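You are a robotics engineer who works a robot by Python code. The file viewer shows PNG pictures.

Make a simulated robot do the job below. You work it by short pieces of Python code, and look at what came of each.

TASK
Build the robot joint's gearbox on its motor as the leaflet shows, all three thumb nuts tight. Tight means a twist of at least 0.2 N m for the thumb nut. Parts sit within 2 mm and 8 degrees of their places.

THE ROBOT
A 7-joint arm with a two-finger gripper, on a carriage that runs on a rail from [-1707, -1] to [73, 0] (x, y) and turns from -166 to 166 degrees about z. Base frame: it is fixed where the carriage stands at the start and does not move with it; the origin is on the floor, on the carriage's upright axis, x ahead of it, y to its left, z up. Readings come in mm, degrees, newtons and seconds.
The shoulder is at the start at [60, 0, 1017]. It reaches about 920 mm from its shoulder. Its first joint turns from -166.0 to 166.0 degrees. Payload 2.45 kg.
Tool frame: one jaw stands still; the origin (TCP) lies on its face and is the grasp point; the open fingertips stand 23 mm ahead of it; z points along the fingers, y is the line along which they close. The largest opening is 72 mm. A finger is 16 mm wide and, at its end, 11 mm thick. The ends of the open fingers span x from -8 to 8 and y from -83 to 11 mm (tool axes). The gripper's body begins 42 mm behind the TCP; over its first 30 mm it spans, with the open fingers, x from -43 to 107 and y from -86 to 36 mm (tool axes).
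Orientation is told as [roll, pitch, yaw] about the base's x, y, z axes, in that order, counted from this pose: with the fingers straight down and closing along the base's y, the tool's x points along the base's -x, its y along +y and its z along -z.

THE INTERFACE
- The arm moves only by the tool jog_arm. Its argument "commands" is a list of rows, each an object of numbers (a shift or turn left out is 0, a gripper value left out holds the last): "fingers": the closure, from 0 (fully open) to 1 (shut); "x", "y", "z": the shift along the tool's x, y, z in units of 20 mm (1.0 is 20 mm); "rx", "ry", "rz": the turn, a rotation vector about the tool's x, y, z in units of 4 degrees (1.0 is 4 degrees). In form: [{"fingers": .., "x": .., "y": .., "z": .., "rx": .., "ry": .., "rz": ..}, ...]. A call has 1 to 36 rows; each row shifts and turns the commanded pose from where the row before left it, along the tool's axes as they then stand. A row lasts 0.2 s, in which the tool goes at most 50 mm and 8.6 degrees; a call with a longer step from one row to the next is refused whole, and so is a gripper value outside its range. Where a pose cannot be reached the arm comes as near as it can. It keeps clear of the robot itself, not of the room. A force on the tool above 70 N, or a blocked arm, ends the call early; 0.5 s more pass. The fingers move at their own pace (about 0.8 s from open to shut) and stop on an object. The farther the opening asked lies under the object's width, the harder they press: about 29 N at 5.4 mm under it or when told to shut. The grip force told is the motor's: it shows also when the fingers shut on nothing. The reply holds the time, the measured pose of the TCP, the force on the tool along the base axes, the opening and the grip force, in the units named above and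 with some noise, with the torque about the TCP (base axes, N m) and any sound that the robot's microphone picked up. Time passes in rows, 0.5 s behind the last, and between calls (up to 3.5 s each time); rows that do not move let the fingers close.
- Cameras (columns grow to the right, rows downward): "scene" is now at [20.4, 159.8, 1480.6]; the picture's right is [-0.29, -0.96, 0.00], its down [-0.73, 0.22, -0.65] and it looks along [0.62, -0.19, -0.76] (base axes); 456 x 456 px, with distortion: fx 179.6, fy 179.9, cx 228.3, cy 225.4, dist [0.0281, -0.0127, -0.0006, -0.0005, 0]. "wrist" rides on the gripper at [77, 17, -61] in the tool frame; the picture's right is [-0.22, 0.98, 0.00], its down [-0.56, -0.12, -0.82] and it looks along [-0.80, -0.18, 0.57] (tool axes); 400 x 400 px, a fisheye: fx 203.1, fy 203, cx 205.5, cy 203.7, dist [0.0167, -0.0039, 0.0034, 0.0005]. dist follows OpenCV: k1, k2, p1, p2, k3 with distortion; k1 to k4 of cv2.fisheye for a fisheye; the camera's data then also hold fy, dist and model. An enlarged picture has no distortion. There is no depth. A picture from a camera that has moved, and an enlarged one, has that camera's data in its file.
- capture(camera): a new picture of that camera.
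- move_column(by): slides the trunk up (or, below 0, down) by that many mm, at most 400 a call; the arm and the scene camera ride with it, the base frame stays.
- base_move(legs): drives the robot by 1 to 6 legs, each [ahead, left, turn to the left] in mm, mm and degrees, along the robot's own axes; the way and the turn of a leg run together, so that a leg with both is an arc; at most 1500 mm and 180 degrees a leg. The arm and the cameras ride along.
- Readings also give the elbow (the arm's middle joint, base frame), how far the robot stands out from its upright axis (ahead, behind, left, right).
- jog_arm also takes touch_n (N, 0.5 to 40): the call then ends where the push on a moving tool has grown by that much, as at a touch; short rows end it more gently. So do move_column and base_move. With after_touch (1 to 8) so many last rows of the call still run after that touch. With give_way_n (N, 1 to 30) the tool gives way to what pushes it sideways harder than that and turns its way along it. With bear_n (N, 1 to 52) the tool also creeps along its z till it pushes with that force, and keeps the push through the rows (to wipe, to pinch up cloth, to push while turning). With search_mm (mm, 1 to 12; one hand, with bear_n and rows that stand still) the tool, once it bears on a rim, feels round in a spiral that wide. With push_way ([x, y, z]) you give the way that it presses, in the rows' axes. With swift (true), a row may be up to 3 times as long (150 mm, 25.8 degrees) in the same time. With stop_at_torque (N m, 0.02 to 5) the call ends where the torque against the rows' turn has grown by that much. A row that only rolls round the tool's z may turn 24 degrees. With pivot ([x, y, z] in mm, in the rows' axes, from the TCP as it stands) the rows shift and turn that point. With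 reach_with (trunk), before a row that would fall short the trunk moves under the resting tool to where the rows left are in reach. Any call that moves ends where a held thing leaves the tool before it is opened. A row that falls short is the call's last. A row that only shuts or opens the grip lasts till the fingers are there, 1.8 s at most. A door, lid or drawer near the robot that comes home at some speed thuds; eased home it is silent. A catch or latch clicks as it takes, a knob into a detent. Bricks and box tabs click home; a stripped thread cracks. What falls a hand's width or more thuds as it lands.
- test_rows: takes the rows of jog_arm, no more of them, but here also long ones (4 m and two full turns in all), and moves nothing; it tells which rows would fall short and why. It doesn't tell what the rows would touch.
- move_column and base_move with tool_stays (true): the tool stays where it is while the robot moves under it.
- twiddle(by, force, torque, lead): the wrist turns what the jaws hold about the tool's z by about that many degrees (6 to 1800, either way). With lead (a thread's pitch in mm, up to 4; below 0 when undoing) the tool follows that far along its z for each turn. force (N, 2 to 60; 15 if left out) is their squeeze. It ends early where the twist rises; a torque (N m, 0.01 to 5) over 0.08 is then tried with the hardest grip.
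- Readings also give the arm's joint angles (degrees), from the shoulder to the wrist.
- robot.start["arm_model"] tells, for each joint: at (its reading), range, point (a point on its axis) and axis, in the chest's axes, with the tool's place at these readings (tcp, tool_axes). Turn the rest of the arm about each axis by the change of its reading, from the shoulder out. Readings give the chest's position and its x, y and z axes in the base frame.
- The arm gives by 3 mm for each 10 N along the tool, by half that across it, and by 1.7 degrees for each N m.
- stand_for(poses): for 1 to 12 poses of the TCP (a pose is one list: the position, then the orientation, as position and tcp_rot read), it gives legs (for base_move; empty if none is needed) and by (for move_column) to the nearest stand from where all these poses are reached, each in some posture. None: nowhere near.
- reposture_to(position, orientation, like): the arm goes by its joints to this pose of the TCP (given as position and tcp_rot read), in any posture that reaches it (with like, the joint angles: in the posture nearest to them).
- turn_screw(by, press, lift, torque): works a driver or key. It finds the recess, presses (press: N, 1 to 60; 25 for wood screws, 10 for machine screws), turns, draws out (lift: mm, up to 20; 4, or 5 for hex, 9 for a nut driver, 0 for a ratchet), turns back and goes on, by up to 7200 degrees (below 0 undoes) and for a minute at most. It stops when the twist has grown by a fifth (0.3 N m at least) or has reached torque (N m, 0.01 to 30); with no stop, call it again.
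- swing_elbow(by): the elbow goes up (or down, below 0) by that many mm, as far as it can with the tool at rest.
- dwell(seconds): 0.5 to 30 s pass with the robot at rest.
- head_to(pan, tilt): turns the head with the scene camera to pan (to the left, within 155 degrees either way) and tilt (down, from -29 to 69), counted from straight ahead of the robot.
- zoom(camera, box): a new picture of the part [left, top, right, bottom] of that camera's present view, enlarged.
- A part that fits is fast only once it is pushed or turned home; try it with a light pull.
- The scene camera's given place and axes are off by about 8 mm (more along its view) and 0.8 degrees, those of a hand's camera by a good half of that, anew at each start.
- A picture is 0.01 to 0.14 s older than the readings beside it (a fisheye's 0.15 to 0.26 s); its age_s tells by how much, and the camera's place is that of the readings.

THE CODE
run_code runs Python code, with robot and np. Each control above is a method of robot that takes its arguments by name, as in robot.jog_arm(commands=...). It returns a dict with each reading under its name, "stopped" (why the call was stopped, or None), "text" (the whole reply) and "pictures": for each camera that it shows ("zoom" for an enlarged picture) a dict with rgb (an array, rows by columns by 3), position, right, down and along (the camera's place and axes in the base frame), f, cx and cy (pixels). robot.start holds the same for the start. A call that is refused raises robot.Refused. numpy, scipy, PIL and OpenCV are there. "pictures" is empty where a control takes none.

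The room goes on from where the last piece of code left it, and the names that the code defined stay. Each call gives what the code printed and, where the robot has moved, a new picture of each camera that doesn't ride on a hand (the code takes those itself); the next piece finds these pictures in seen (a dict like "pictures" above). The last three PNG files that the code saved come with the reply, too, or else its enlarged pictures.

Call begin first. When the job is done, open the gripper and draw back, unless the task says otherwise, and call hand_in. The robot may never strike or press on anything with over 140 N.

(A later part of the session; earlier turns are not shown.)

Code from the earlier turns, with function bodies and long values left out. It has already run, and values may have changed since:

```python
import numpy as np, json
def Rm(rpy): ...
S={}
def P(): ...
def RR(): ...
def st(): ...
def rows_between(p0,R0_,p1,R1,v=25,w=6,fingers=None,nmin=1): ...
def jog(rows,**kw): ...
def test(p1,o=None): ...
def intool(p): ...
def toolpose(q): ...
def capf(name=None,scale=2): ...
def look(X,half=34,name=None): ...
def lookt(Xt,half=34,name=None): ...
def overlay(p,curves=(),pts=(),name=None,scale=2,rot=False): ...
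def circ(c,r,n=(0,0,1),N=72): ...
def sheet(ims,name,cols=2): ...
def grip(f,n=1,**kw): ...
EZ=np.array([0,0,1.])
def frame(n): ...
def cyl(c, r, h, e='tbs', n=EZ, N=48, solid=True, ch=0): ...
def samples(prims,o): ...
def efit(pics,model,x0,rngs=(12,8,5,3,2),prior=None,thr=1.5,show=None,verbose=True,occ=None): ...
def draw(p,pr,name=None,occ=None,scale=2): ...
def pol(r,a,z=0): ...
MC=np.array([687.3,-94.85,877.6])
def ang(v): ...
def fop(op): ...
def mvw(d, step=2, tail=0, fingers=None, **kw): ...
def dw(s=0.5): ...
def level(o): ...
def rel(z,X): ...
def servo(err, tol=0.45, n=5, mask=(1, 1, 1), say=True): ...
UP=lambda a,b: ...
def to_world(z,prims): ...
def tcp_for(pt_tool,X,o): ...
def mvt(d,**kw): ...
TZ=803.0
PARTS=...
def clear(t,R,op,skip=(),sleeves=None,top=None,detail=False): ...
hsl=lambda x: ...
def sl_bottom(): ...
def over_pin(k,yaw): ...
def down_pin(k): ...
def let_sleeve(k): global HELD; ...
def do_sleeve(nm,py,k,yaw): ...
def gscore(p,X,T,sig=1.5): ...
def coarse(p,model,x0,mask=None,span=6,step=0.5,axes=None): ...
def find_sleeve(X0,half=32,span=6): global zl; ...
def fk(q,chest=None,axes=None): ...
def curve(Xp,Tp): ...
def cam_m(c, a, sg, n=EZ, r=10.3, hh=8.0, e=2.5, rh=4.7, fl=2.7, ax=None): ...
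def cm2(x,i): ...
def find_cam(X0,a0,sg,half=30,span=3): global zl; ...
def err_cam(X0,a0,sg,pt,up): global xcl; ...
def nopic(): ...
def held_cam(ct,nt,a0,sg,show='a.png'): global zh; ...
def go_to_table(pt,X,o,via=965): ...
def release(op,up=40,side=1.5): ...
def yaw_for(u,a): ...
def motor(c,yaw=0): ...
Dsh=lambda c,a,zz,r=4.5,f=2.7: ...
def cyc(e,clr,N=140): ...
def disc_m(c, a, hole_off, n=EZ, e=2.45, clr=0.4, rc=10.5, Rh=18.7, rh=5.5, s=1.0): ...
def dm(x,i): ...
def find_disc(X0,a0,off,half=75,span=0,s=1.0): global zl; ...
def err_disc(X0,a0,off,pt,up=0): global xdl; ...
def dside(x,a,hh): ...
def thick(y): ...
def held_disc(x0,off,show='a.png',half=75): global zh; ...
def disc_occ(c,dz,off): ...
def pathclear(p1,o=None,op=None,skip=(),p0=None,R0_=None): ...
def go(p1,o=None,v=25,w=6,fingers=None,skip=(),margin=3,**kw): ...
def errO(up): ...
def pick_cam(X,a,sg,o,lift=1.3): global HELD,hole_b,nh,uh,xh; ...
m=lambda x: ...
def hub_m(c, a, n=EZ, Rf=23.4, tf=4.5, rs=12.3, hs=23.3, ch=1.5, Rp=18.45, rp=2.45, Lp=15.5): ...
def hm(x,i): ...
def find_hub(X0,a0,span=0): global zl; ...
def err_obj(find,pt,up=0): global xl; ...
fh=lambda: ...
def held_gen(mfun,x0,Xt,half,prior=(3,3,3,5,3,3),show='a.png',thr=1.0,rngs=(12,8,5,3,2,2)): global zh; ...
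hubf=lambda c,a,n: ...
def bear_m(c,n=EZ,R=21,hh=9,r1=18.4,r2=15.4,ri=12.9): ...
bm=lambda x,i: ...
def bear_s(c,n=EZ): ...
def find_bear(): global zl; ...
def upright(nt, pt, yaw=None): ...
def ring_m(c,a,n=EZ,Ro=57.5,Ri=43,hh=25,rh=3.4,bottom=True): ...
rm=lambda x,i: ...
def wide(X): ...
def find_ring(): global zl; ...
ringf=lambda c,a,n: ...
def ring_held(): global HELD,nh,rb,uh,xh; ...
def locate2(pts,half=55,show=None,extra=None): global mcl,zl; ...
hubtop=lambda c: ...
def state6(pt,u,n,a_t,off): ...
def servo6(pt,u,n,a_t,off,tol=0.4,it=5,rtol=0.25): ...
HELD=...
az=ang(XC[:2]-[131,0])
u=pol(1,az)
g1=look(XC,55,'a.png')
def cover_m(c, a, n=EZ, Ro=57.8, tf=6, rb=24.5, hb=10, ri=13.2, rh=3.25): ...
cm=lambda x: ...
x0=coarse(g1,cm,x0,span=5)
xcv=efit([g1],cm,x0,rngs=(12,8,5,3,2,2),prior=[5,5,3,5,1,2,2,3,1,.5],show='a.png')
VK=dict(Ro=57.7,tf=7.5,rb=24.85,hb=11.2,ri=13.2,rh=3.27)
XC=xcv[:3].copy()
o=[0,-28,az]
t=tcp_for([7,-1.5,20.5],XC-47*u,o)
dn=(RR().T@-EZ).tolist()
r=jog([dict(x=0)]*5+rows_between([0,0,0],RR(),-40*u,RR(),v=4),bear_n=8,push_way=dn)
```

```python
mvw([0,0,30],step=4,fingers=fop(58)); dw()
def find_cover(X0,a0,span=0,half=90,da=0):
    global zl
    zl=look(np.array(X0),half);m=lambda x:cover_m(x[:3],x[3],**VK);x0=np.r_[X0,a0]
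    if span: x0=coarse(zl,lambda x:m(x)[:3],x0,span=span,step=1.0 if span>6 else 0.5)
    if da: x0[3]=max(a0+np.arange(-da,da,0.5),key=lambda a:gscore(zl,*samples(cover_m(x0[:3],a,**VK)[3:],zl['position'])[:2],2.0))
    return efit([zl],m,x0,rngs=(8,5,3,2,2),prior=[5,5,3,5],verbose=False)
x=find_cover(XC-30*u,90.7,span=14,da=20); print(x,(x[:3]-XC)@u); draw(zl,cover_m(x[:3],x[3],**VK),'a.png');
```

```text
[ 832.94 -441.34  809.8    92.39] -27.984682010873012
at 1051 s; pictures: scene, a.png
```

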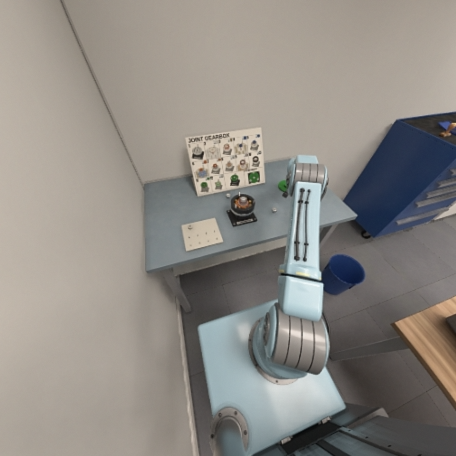

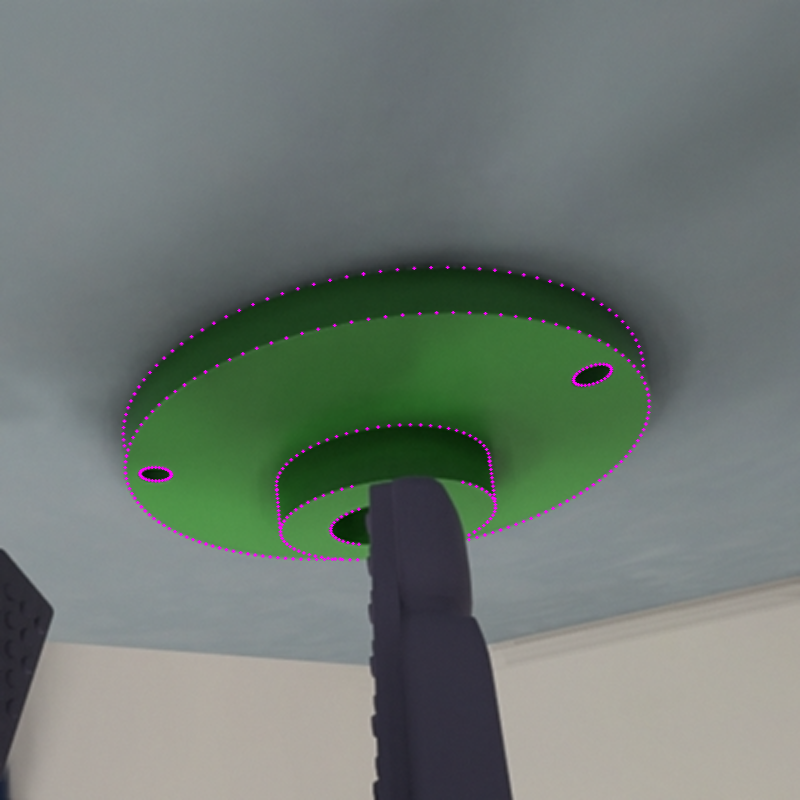

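```python
XC=x[:3].copy(); aC=x[3]; PARTS['cover']=(list(XC[:2]),58,18)
o=[0,-26,az]; t=tcp_for([7,-1.5,20.5],XC-43*u,o); print(test(t,o))
go(t+[0,0,20]-5*u,o,fingers=fop(4),skip=('cover',)); go(t+[0,0,6],o,skip=('cover',))
r=mvw([0,0,-12],step=1,touch_n=3); dw(); print(bool(r['stopped']),st())
dn=(RR().T@-EZ).tolist()
r=jog([dict(x=0)]*10+rows_between([0,0,0],RR(),-42*u,RR(),v=3),bear_n=10,push_way=dn); print(r['stopped'],st())
mvw([0,0,32],step=4); grip(fop(60),2); dw()
x=find_cover(XC-34*u,aC,span=12,da=20); print(x,(x[:3]-XC)@u); draw(zl,cover_m(x[:3],x[3],**VK),'a.png',scale=1.5);
```

```text
every row is in reach
True t=1057.2 p=[796.6, -416.0, 832.3] r=[-0.1, -26.1, -31.9] F=[1.0, -0.4, 0.1] T=[-0.01, -0.02, 0.01] op=3.6 gf=0.0 stop=None
None t=1062.4 p=[761.4, -394.2, 832.5] r=[0.1, -26.5, -32.0] F=[2.8, -2.2, 10.8] T=[-0.1, -0.09, 0.0] op=0.2 gf=23.1 stop=None
[ 805.97 -424.19  810.02   93.03] -31.950500374956942
at 1065 s; pictures: scene, a.png
```

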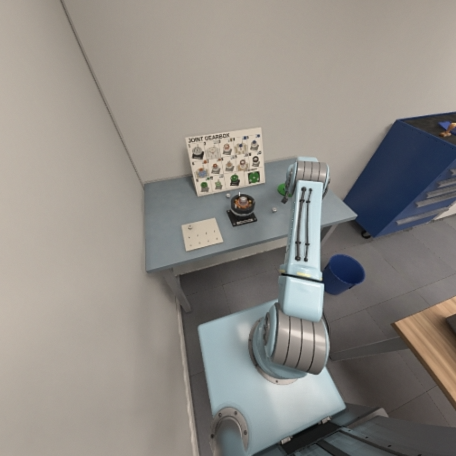

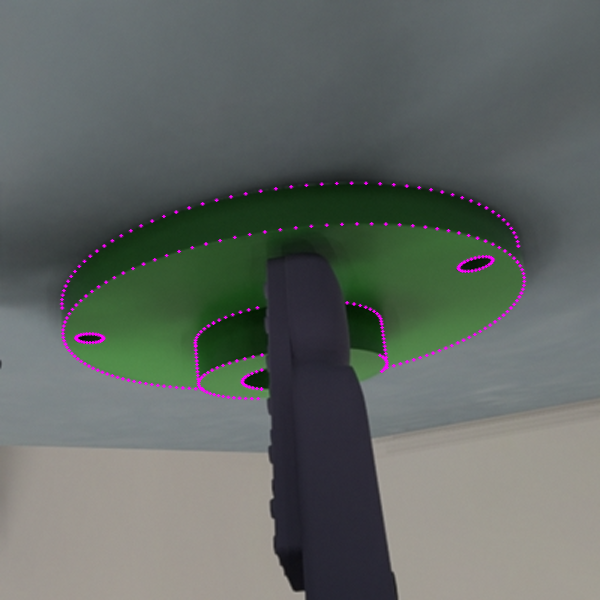

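```python
XC=x[:3].copy(); aC=x[3]; PARTS['cover']=(list(XC[:2]),58,18)
o=[0,-26,az]; pt=[1.5,-26.3,20]; t=tcp_for(pt,XC+[0,0,4.5],o); print(test(t,o),clear(t,Rm(o),58,skip=('cover',)))
go(t+[0,0,14],o,skip=('cover',)); fc=lambda:find_cover(XC,aC,span=3)
servo(err_obj(fc,pt,15),tol=0.7,n=3)
r=mvw([0,0,-16],step=1,touch_n=3); dw(); print(bool(r['stopped']),st())
e=err_obj(fc,[1.5,-25.2,20],4)(); print(e); mvw([np.clip(e[0],-2,2),np.clip(e[1],-2,2),0.8]); dw()
x=fc(); ct=rel(zl,x[:3]); Rl=toolpose(zl)[1]; nt=Rl.T@EZ; ut=Rl.T@pol(1,x[3])
grip(fop(40),3); print(st()); mvw(-5*u+[0,0,10],step=2); dw(); print(st()); PARTS.pop('cover')
A,B,N=frame(nt); covf=lambda c,a,n:cover_m(c,a,n,**VK)
xh,uh,nh=held_gen(covf,np.r_[ct+[0,1,0],np.degrees(np.arctan2(ut@B,ut@A)),np.degrees(np.arctan(nt[0]/-nt[2])),0],ct,95); print(RR()@nh,ang(RR()@uh))
```

```text
every row is in reach {'f': (64.9, 'leaflet'), 'b': (19.7, 'table')}
  err [-0.93  0.79 -2.1 ]
  err [ 0.04  0.49 -0.11]
True t=1071.5 p=[813.8, -397.3, 832.9] r=[0.1, -25.9, -31.9] F=[-0.2, -0.4, 0.0] T=[-0.02, -0.02, 0.02] op=60.2 gf=0.1 stop=None
[-0.42 -0.34  0.61]
t=1073.5 p=[813.6, -397.5, 833.0] r=[0.1, -25.8, -31.9] F=[-1.6, -0.7, 0.8] T=[-0.06, 0.07, -0.03] op=49.3 gf=27.2 stop=None
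t=1075.6 p=[807.1, -395.5, 843.1] r=[0.2, -25.8, -31.9] F=[-0.3, 0.4, -2.5] T=[0.06, -0.02, 0.0] op=49.3 gf=26.9 stop=None
fit [3.26, -24.27, 23.05, 125.25, -26.02, 0.04] sd [0.05, 0.05, 0.05, 0.11, 0.07, 0.06] n [317] med 0.16
[ 0. -0.  1.] 93.43746781079201
at 1076 s; pictures: scene, a.png
```

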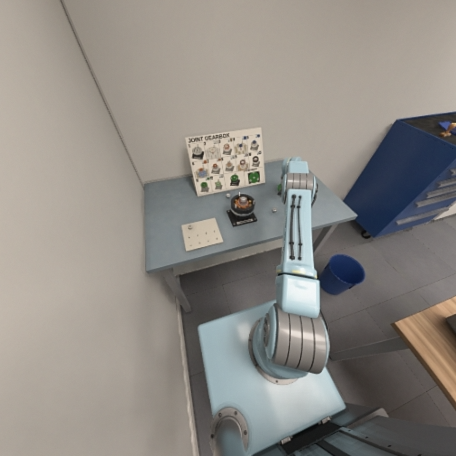

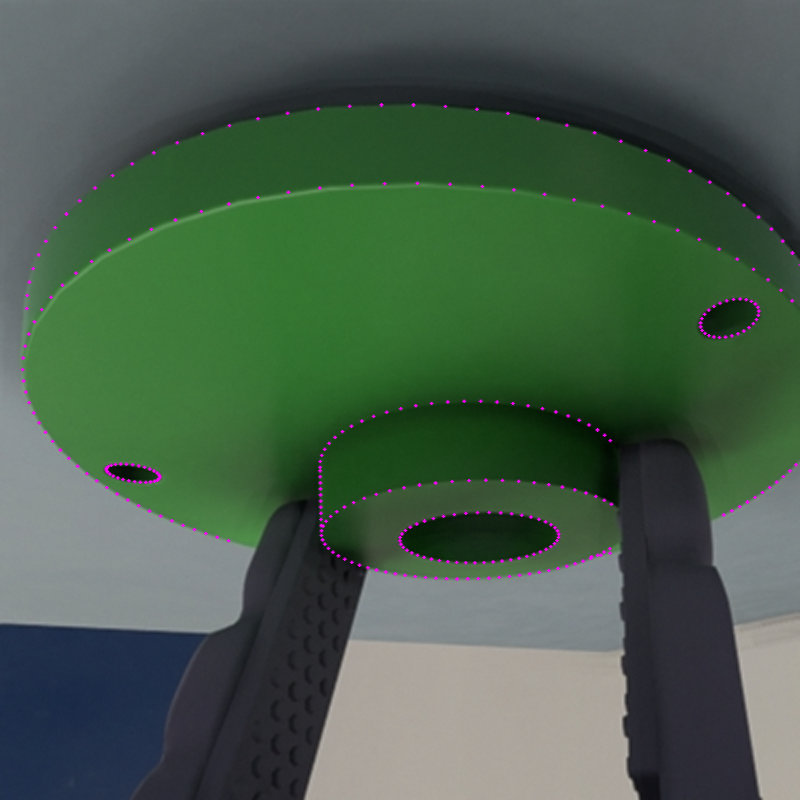

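```python
X=np.array([695,-390,TZ+7.3]); tt=tcp_for(xh[:3],X,o); print(pathclear(tt+[0,0,10],o))
go(tt+[0,0,10],o,v=10); r=mvw([0,0,-15],step=1,touch_n=4); dw(); print(bool(r['stopped']),st()); aC=ang(RR()@uh); release(60,40)
o=[0,0,aC-153.4]; go(tcp_for([-0.4,-26.5,50],X,o),o); level(o)
x=find_cover(X,aC,span=5,da=5); XC=x[:3].copy(); aC=x[3]; print(x); o=[0,0,aC-153.4]
go(tcp_for([-0.4,-26.5,36],XC,o),o); level(o); fc=lambda:find_cover(XC,aC,span=3)
servo(err_obj(fc,[-0.4,-26.3,35]),tol=0.6,n=3)
r=mvw([0,0,-12.5],step=1,touch_n=3); dw(); print(bool(r['stopped']),st())
servo(err_obj(fc,[-0.4,-25.0,22]),tol=0.6,n=2); ct=rel(zl,xl[:3]); ut=toolpose(zl)[1].T@pol(1,xl[3]); print(ct)
grip(fop(40),3); print(st()); mvw([0,0,25],step=3); dw()
A,B,N=frame([0,0,-1.]); xh=np.r_[ct+[0,0.8,0],np.degrees(np.arctan2(ut@B,ut@A)),0,0]
def cover_held(show=None):
    global xh,uh,nh,HELD,cb
    pics=[intool(lookt(X,55)) for X in([35,-5,22],[15,-60,22],[-15,-25,14])]
    m=lambda x:cover_m(x[:3],x[3],UP(x[4],x[5]),**VK)
    xh=efit(pics,m,xh,rngs=(10,6,4,2,2),prior=[3,3,3,5,3,3],thr=1.0,show=show)
    A,B,nh=frame(UP(xh[4],xh[5]));uh=np.cos(np.radians(xh[3]))*A+np.sin(np.radians(xh[3]))*B
    HELD=[cyl(xh[:3],58.2,7.8,'',n=nh),cyl(xh[:3]+11.2*nh,25,11.2,'',n=nh)];cb=xh[:3]-nh*VK['tf']
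cover_held('a.png')
```

```text
(10.7, 'nutC', 'b', np.float64(0.61))
True t=1082.4 p=[703.2, -365.6, 833.4] r=[-0.3, -25.9, -32.4] F=[0.4, 1.4, -2.6] T=[0.05, 0.0, 0.0] op=49.3 gf=26.9 stop=None
[ 696.32 -392.19  810.91   92.82]
  err [ 0.83 -0.06 -1.27]
  err [-0.04  0.09  0.2 ]
False t=1099.7 p=[721.0, -378.7, 831.8] r=[-0.1, 0.1, -60.7] F=[0.3, -0.6, 0.6] T=[-0.01, -0.01, 0.0] op=60.5 gf=0.0 stop=None
  err [-2.   -0.13  0.68]
  err [0.18 0.17 0.62]
[ -0.33 -24.76  21.38]
t=1101.8 p=[719.2, -378.2, 832.5] r=[0.1, -0.2, -60.7] F=[0.0, 0.3, 0.1] T=[0.0, -0.09, -0.02] op=48.7 gf=24.7 stop=None
fit [-0.18, -23.92, 21.0, 153.69, -0.19, -0.01] sd [0.02, 0.02, 0.04, 0.05, 0.07, 0.06] n [110, 110, 112] med 0.29
at 1105 s; pictures: scene, a.png
```

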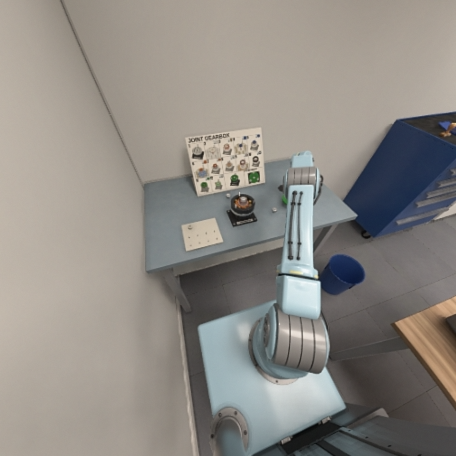

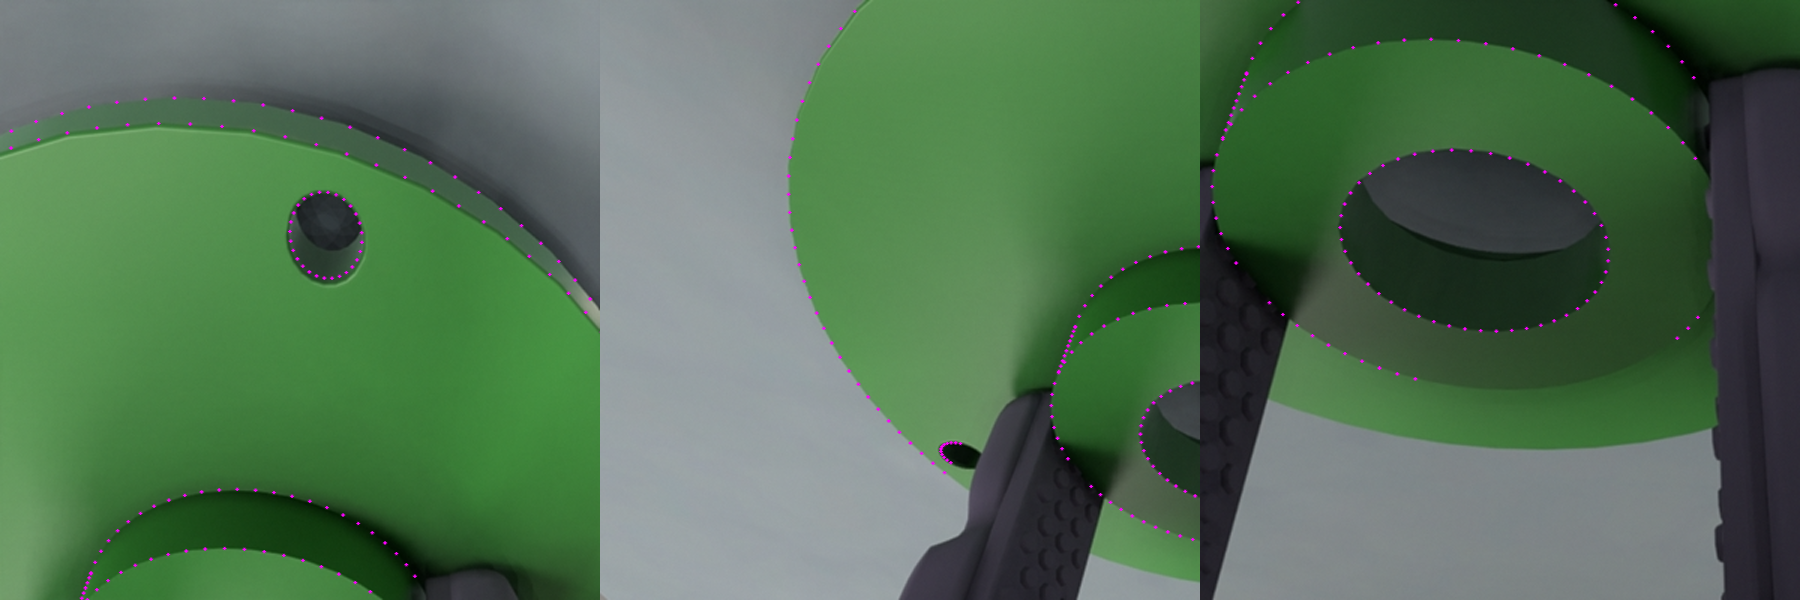

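```python
RO=np.zeros(3); HO_=np.array([-0.1,-0.3,0])
def motor(c,yaw=0,ro=None,ho=None):
    ro=RO if ro is None else ro; ho=HO_ if ho is None else ho
    q=cyl(c+ro+[0,0,24.8],57.8,24.6,'t',N=200);q['ri']=43.46
    pr=[q,cyl(c+ro+[0,0,24.8],43.46,0,'h',N=120),cyl(c+ho+[0,0,48.85],11,1.5,'t',N=64),cyl(c+ho+[0,0,47.3],12.5,22,''),cyl(c+ho+[0,0,33],20.4,8,'')]
    for k in range(3):
        q=cyl(c+pol(51.5,120*k+yaw,45),2.9,19,'s',N=16);q['m']=16;pr.append(q)
    return pr
yw=yaw_for(uh,120); o=[0,0,yw]; print(yw)
go([719,-378,1000],v=15); go(tcp_for(cb,MC+pol(70,-60,88),o),o,v=15,w=4); level(o)
pics=[look(MC+X,55) for X in(pol(25,170,30),pol(25,70,30))]; occ=to_world(pics[0],HELD)
x=efit(pics,lambda x:motor(x[:3],x[3],np.r_[x[4:7]],np.r_[x[7:9],0]),list(MC)+[0]*6,rngs=(10,6,4,2,2),prior=[3,3,3,.2,.3,.3,.3,.4,.4],occ=occ,show='a.png')
```

```text
-33.68581925849176
fit [687.63, -94.91, 875.64, 0.43, 0.07, 0.02, 3.04, 0.29, -0.44] sd [0.34, 0.22, 0.22, 0.28, 0.34, 0.24, 0.23, 0.34, 0.22] n [168, 159] med 0.34
at 1114 s; pictures: scene, a.png
```

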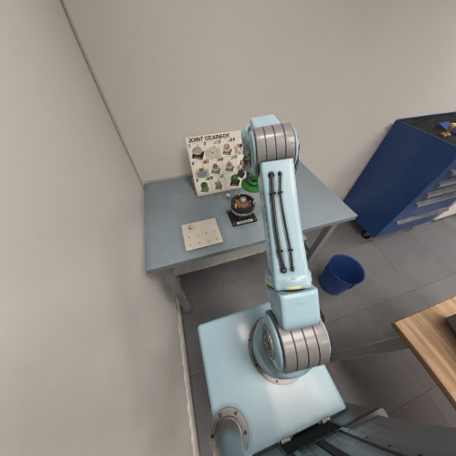

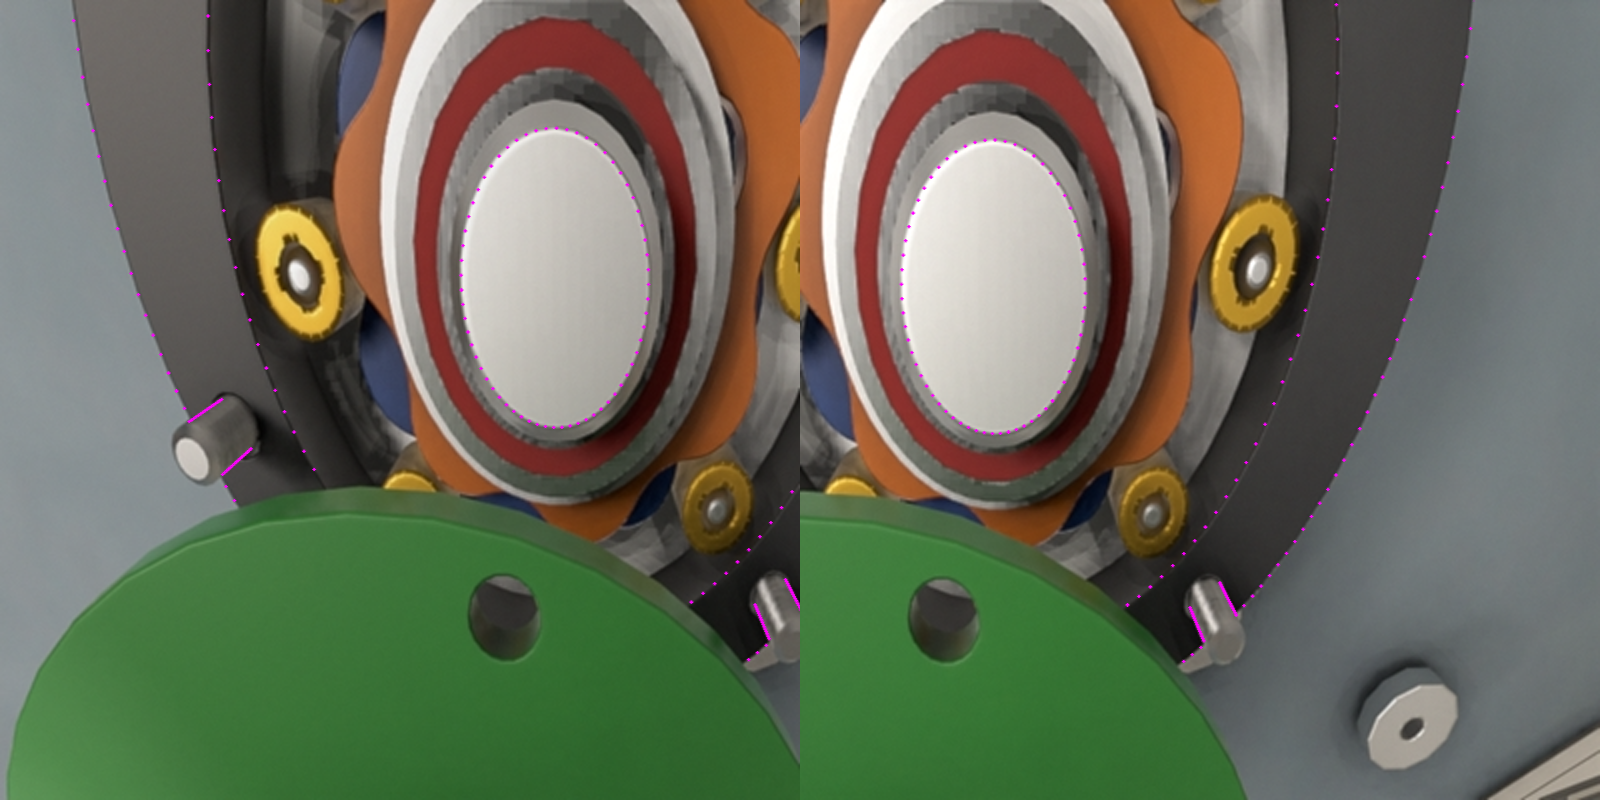

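```python
def motor(c,yaw=0):
    q=cyl(c+[0,0,24.8],57.7,24.6,'tb',N=240);q['ri']=43.46
    pr=[q,cyl(c+[0,0,24.8],43.46,0,'h',N=120),cyl(c+HO_+[0,0,48.85],10.87,1.5,'t',N=64),cyl(c+HO_+[0,0,47.3],12.5,22,''),cyl(c+HO_+[0,0,33],20.4,8,'')]
    for k in range(3):
        q=cyl(c+pol(51.5,120*k+yaw,45),2.9,19,'s',N=16);q['m']=16;pr.append(q)
    return pr
go(tcp_for(cb,MC+[0,0,88],o),o,v=15); cover_held()
LP=[pol(52,150,25),pol(52,90,25)]; hubtop=lambda c:[]
servo6(cb,uh,nh,120,np.array([0,0,88.]),tol=0.7,it=2); locate2(LP,show='a.png')
go(P()-[0,0,33],v=4,touch_n=4); print(state6(cb,uh,nh,120,np.array([0,0,55.])),st()); locate2(LP,show='b.png');
```

```text
fit [-0.18, -23.91, 21.03, 153.69, -0.28, -0.0] sd [0.02, 0.02, 0.05, 0.05, 0.06, 0.06] n [114, 110, 112] med 0.28
  e [1.28 1.34 3.56] tilt [ 0.06 -0.29] da -0.56
  e [ -0.04  -0.29 -13.24] tilt [-0.01 -0.27] da 1.29
  e [ 0.04  0.09 -9.26] tilt [ 0.33 -0.35] da -0.35
fit [688.18, -95.25, 859.44, 0.33] sd [0.07, 0.07, 0.66, 0.11] n [110, 109] med 0.38
(array([-0.4 ,  0.08, 13.29]), array([ 0.31, -0.34,  0.  ]), np.float64(-0.7285452314033023)) t=1122.1 p=[700.9, -74.4, 951.4] r=[-0.3, -0.2, -32.8] F=[0.4, -0.2, -2.4] T=[0.03, 0.0, -0.02] op=48.7 gf=24.7 stop=None
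fit [687.19, -95.08, 881.15, 0.0] sd [0.07, 0.08, 0.53, 0.28] n [59, 79] med 0.32
at 1122 s; pictures: scene, a.png, b.png
```

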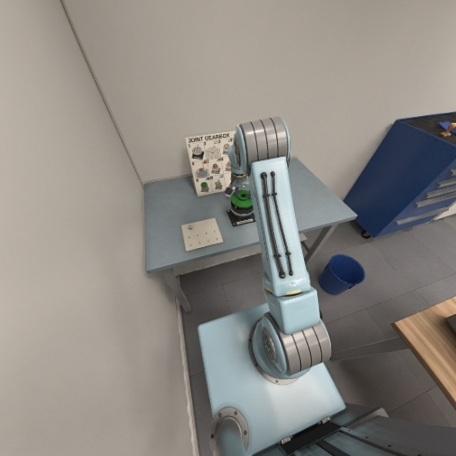

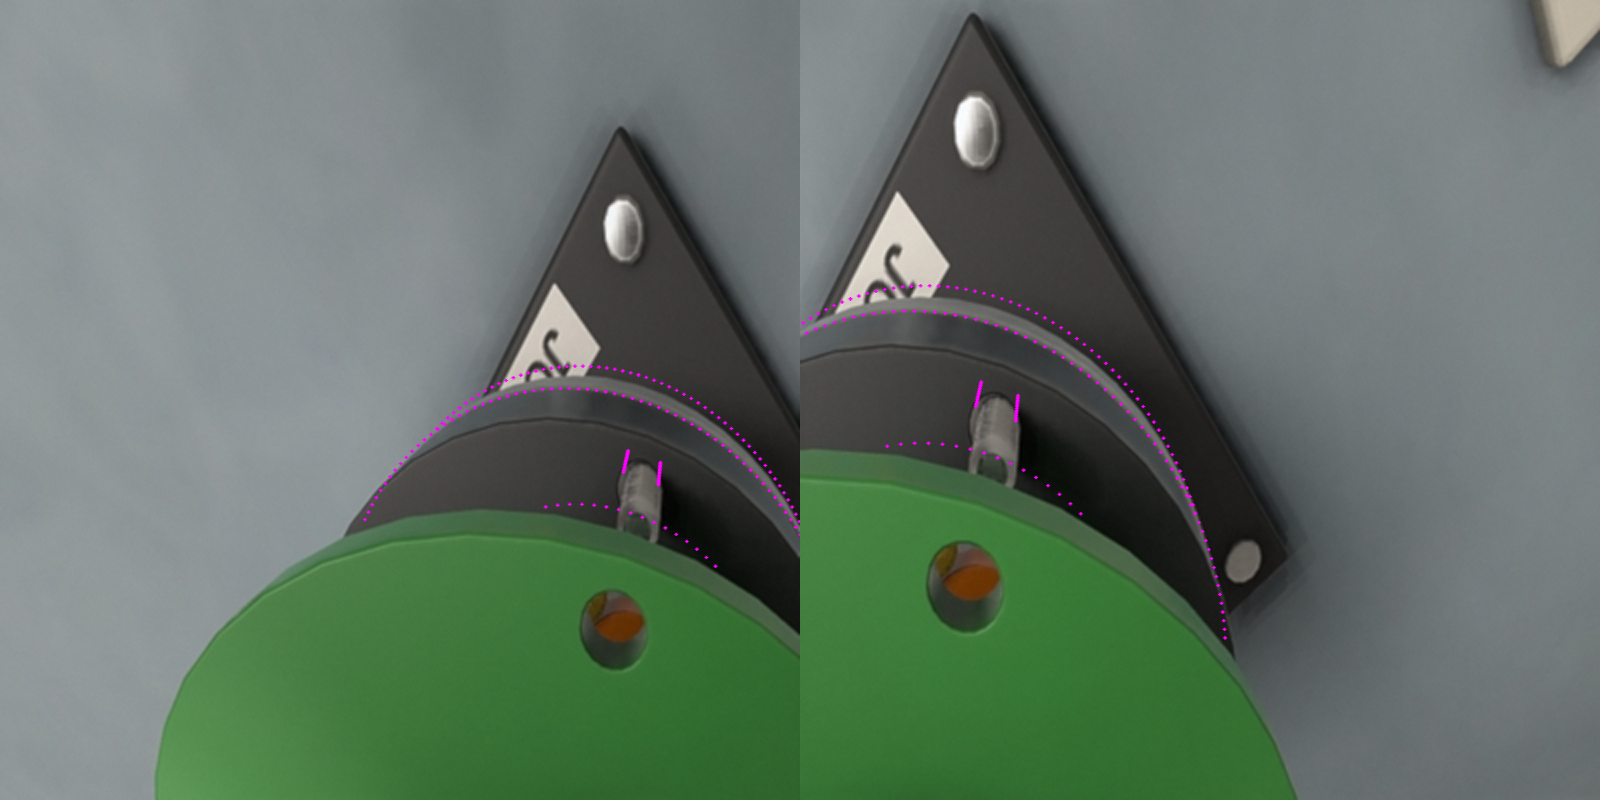

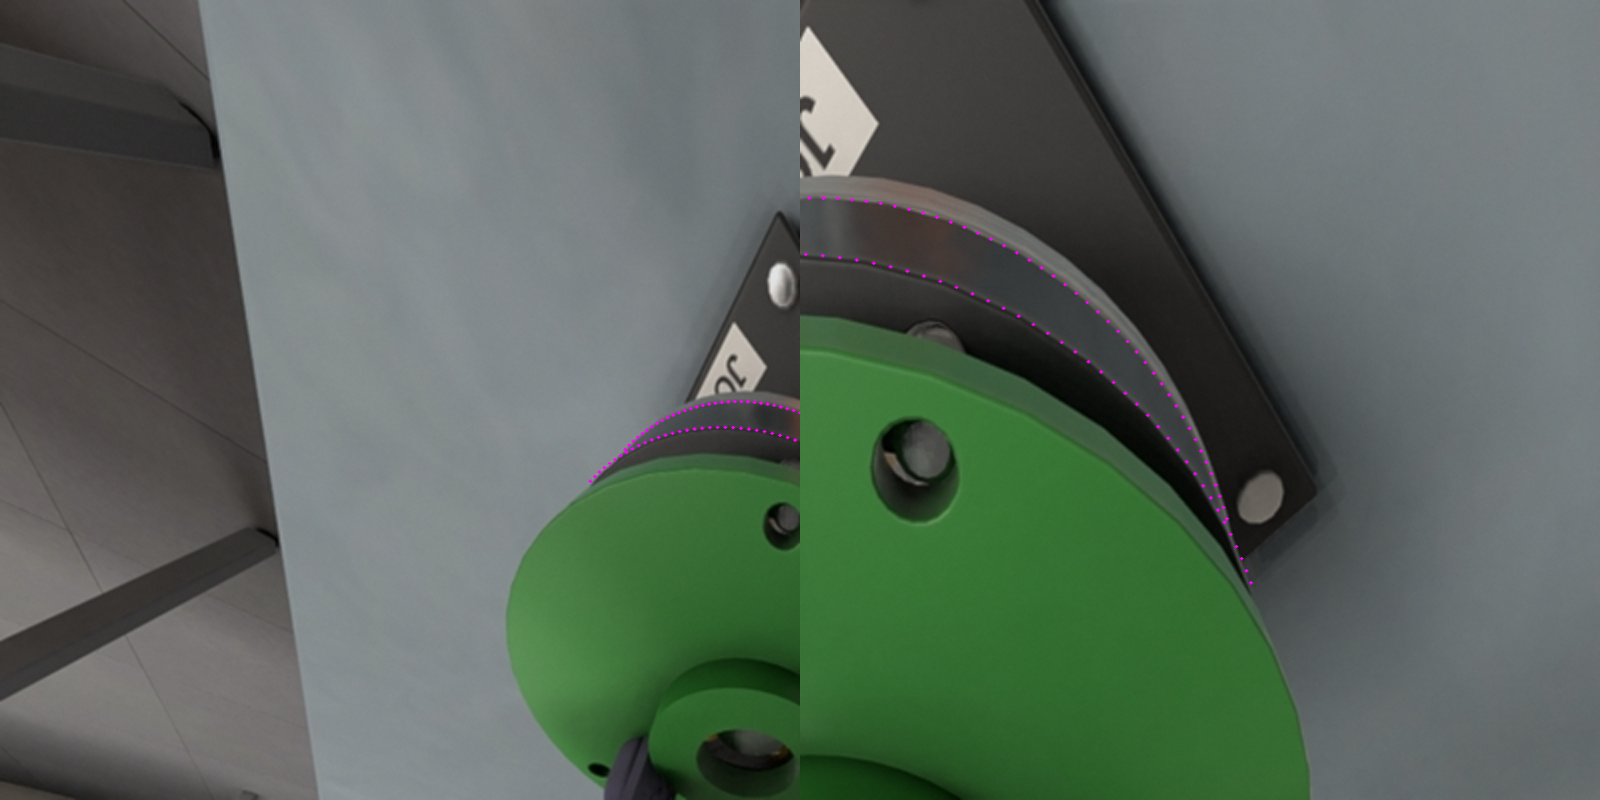

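```python
mvw([0,0,3],step=1); dw(); cover_held(); print(st())
def loc3(show=None):
    global zl,mcl
    pics=[look(MC+pol(50,125,25),62),look(MC+pol(51.5,120,46),20)];zl=pics[0]
    q=HELD[0]; 
    def m(x,i):
        c=np.r_[x[:2],MC[2]+x[2]]
        if i==0: return motor(c)[:1]+[cyl(c+[0,0,-0.1],57.55,8,'b',N=240)]
        return []+[cyl(c+pol(51.5,120,45.9),2.05,0,'h',N=8)]
    x=efit(pics[:1],lambda x:m(x,0),list(MC[:2])+[0],rngs=(6,4,3,2,2),prior=[1,1,0.03],occ=to_world(zl,HELD),verbose=bool(show))
    mcl=np.r_[x[:2],MC[2]+x[2]]
    if show:
        t,R=toolpose(zl);hc=t+R@(cb+51.5*uh)
        sheet([draw(pics[0],m(x,0),occ=to_world(zl,HELD)),overlay(pics[1],[circ(mcl+pol(51.5,120,45.9),2.1),circ(hc,3.3,R@nh),circ(hc+7.5*R@nh,3.4,R@nh)])],show)
    return zl,np.r_[mcl,0]
def state6(pt,u,n,a_t,off):
    z,x=loc3();t,R=toolpose(z)
    e=x[:3]+off-(t+R@pt);n_=R@n;da=(a_t+x[3]-ang(R@u)+180)%360-180
    return e,np.degrees(np.cross(n_,EZ)),da
loc3('a.png'); print(state6(cb,uh,nh,120,np.array([0,0,48.])))
```

```text
fit [-0.18, -23.91, 21.02, 153.55, -0.29, 0.01] sd [0.02, 0.02, 0.04, 0.06, 0.07, 0.06] n [112, 110, 112] med 0.29
t=1123.4 p=[701.5, -74.9, 954.4] r=[-0.3, -0.2, -32.9] F=[1.2, -0.4, -2.2] T=[0.04, 0.02, -0.02] op=48.7 gf=24.7 stop=None
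fit [687.21, -95.68, 0.01] sd [0.05, 0.04, 0.04] n [167] med 0.41
(array([-0.4 , -0.58,  0.16]), array([ 0.25, -0.36,  0.  ]), np.float64(-0.5756085956161883))
at 1123 s; pictures: scene, a.png
```

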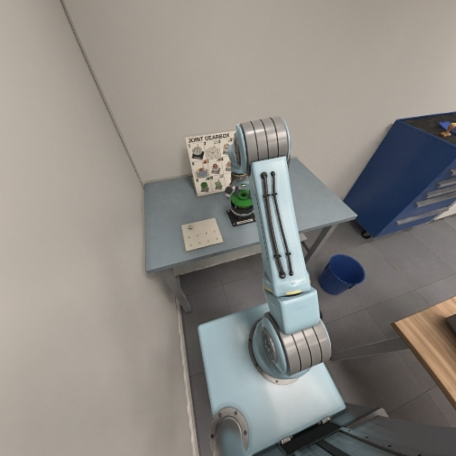

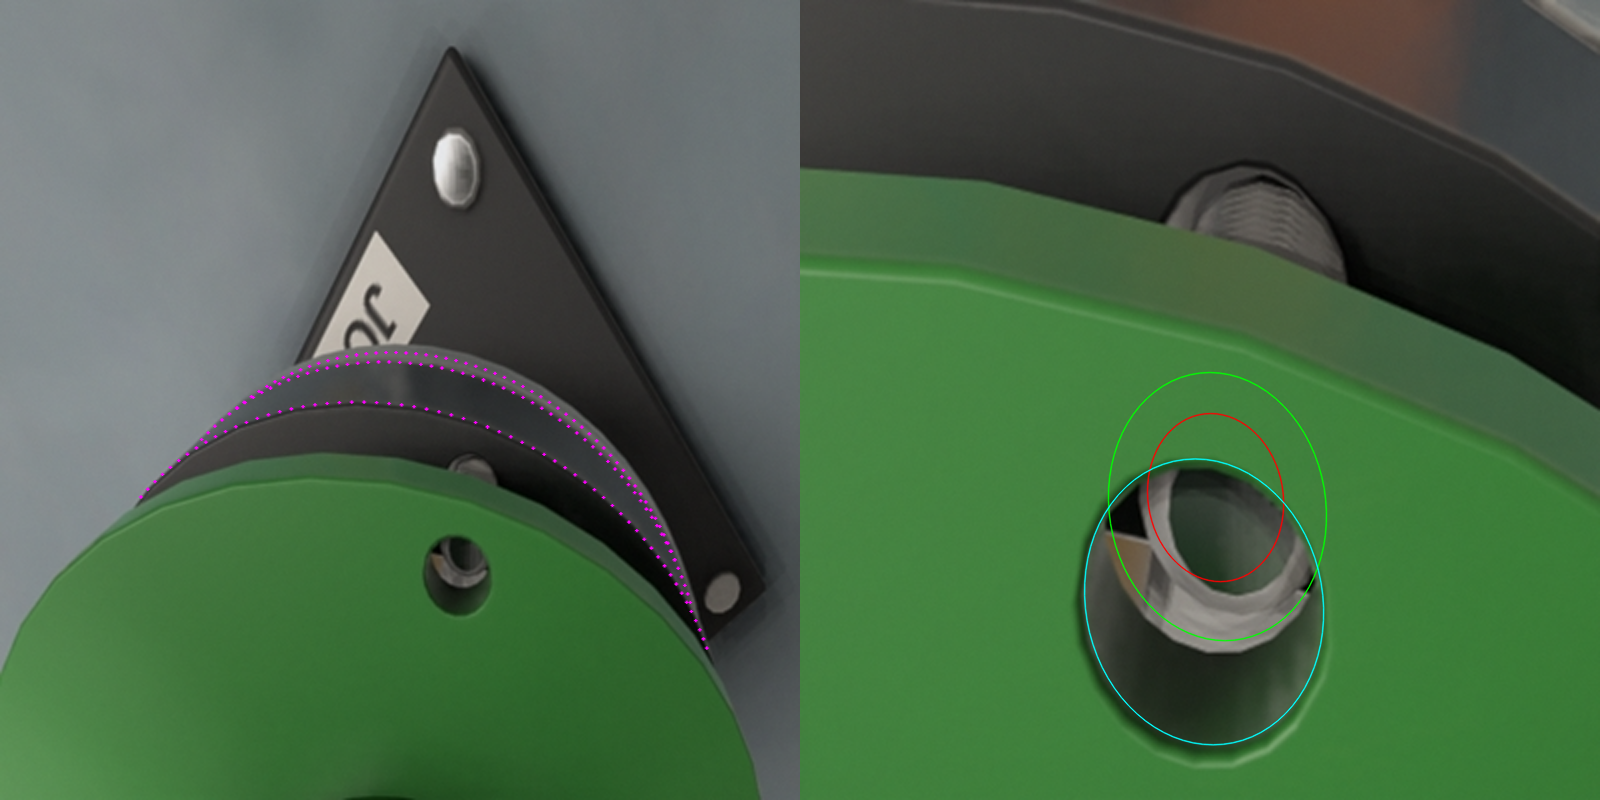

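```python
BIAS=pol(0.5,30)
servo6(cb,uh,nh,120,BIAS+[0,0,47.7],tol=0.35,it=4); loc3('a.png'); print(st())
```

```text
e [ 0.04 -0.33 -0.14] tilt [ 0.25 -0.36] da -0.58
  e [ 0.31  0.35 -0.46] tilt [-0.07  0.33] da -0.08
  e [ 0.35  0.78 -0.31] tilt [-0.05 -0.01] da -0.02
  e [0.29 0.83 1.02] tilt [-0.02 -0.03] da -0.0
  e [-0.49 -1.5  -1.5 ] tilt [-0.03 -0.02] da -0.02
fit [687.36, -95.13, 0.01] sd [0.05, 0.04, 0.06] n [167] med 0.46
t=1127.5 p=[702.1, -73.1, 955.6] r=[0.1, -0.3, -33.5] F=[-0.3, -0.2, -2.7] T=[0.06, -0.03, 0.02] op=48.7 gf=24.7 stop=None
at 1128 s; pictures: scene, a.png
```

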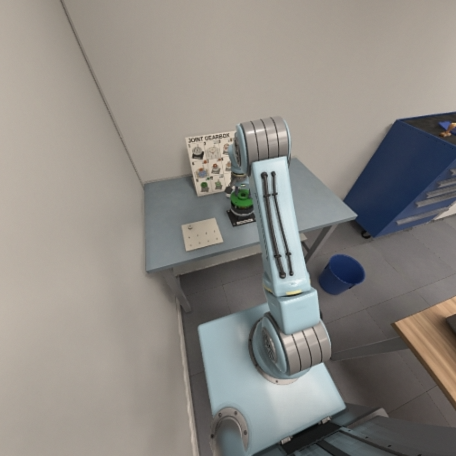

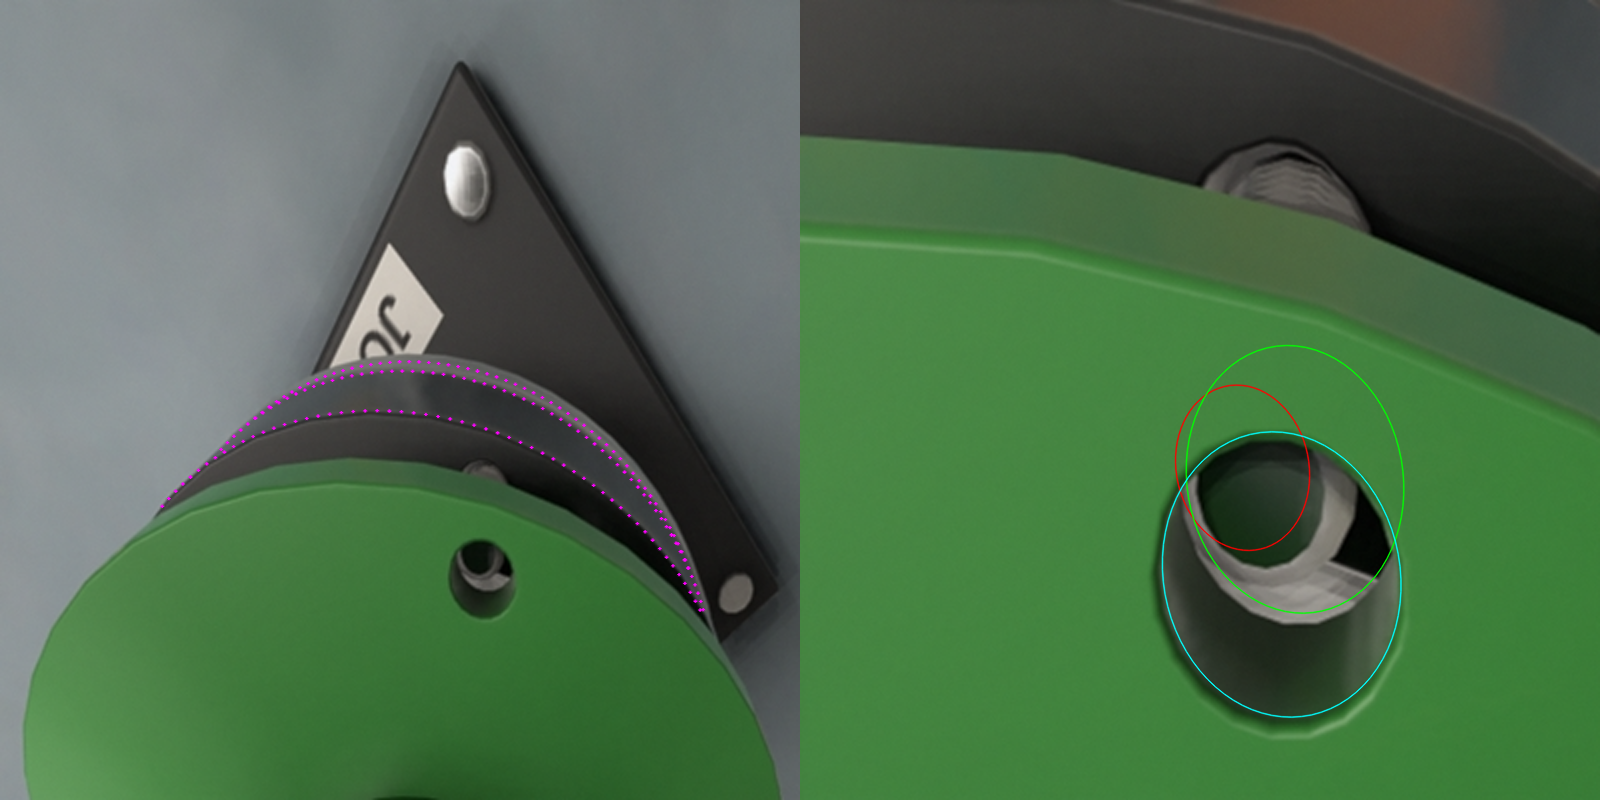

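```python
for i in range(6):
    e,tl,da=state6(cb,uh,nh,120,BIAS+[0,0,47.7]); print(e,da)
    if np.linalg.norm(e[:2])<0.5: break
    mvw(e*0.45); dw()
r=mvw([0,0,-12],step=1,touch_n=4); dw(); print(bool(r['stopped']),state6(cb,uh,nh,120,BIAS),st())
sheet([overlay(look(MC+pol(51.5,120,46),26),scale=1.5),overlay(look(MC+[0,0,50],36),scale=1.5)],'a.png')
```

```text
[-0.49 -1.5  -1.5 ] -0.023116042483877663
[-0.33 -0.47  0.1 ] 0.058496721512909744
[-0.34 -0.46  0.05] 0.05908815017104985
[-0.34 -0.45  0.1 ] 0.05908815017104985
[-0.34 -0.45  0.1 ] 0.05908815017104985
[ 0.82  0.17 -0.39] 0.018086532438843506
False (array([ -0.02,   1.08, -34.92]), array([-0.1 , -0.02,  0.  ]), np.float64(0.07328987866071657)) t=1136.1 p=[702.8, -75.4, 942.0] r=[0.1, -0.3, -33.5] F=[-0.4, 0.4, -2.5] T=[0.02, -0.02, 0.0] op=48.7 gf=24.3 stop=None
at 1136 s; pictures: scene, a.png
```

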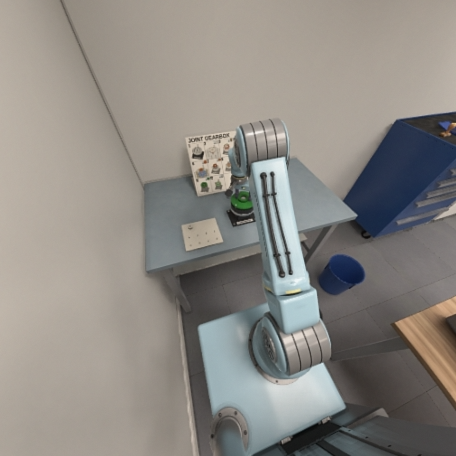

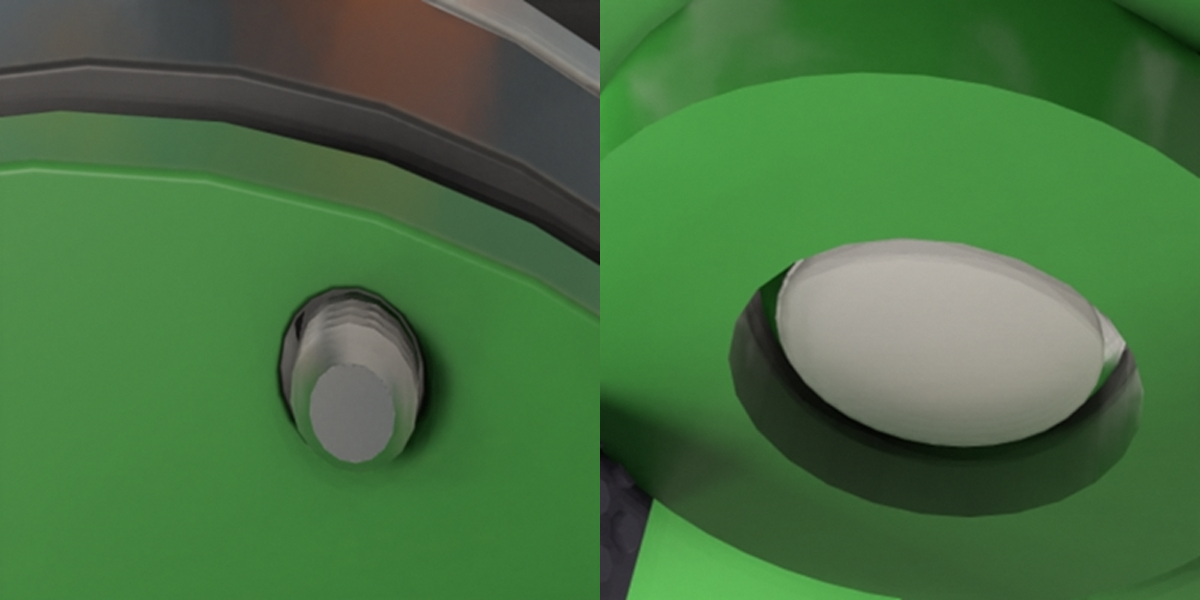

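```python
r=mvw([0,0,-15],step=1,touch_n=7); dw(); t,R=toolpose(capf()); print(bool(r['stopped']),(t+R@cb)[2]-MC[2],st())
sheet([overlay(look(MC+pol(51.5,120,40),30),scale=1.5),overlay(look(MC+[0,0,46],36),scale=1.5)],'a.png')
```

```text
True 26.19277204162563 t=1139.8 p=[701.6, -74.6, 932.0] r=[0.1, -0.3, -33.5] F=[0.0, 0.3, -1.8] T=[0.05, -0.03, 0.02] op=48.7 gf=24.2 stop=None
at 1140 s; pictures: scene, a.png
```

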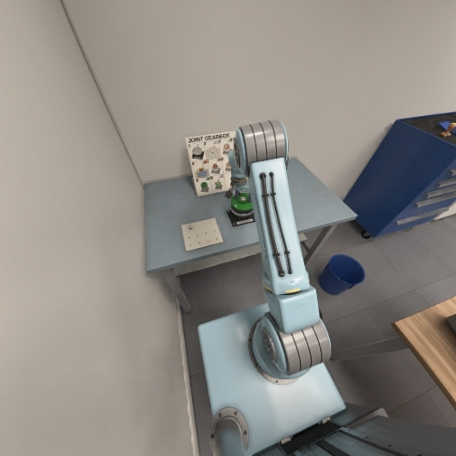

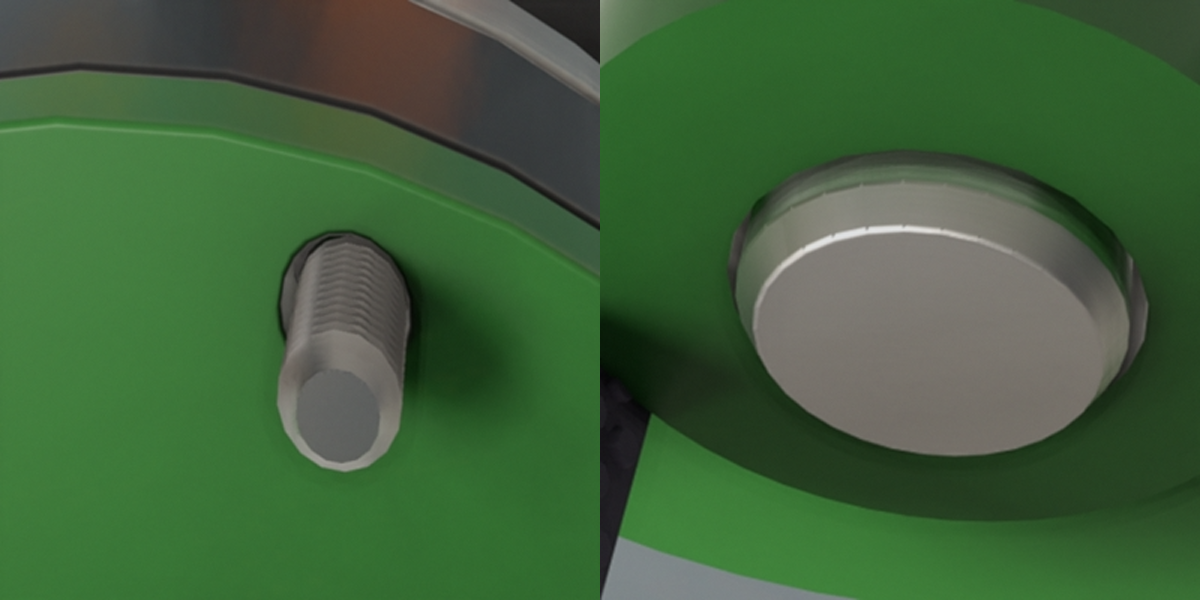

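```python
grip(fop(55),2); mvt([0,1.5,0]); r=mvw([0,0,50],step=4,touch_n=6); dw(); HELD=[]
PARTS['ringon']=(list(MC[:2]),57.9,MC[2]+33-TZ); PARTS['boss']=(list(MC[:2]),25,MC[2]+45-TZ)
XN=np.array([667.4,-268.9,821.])
go([640,-200,985],[0,0,30],fingers=fop(60)); go([640,-225,900],[0,-25,60]); s1=look(MC+[0,0,20],60,'a.png')
go([645,-275,880],[0,-20,10]); n1=look(XN-[0,0,8],28)
go([660,-285,860],[0,-25,70]); n2=look(XN-[0,0,8],36)
sheet([overlay(n1,scale=1.5),overlay(n2,scale=1.5)],'b.png')
```

```text
at 1159 s; pictures: scene, a.png, b.png
```

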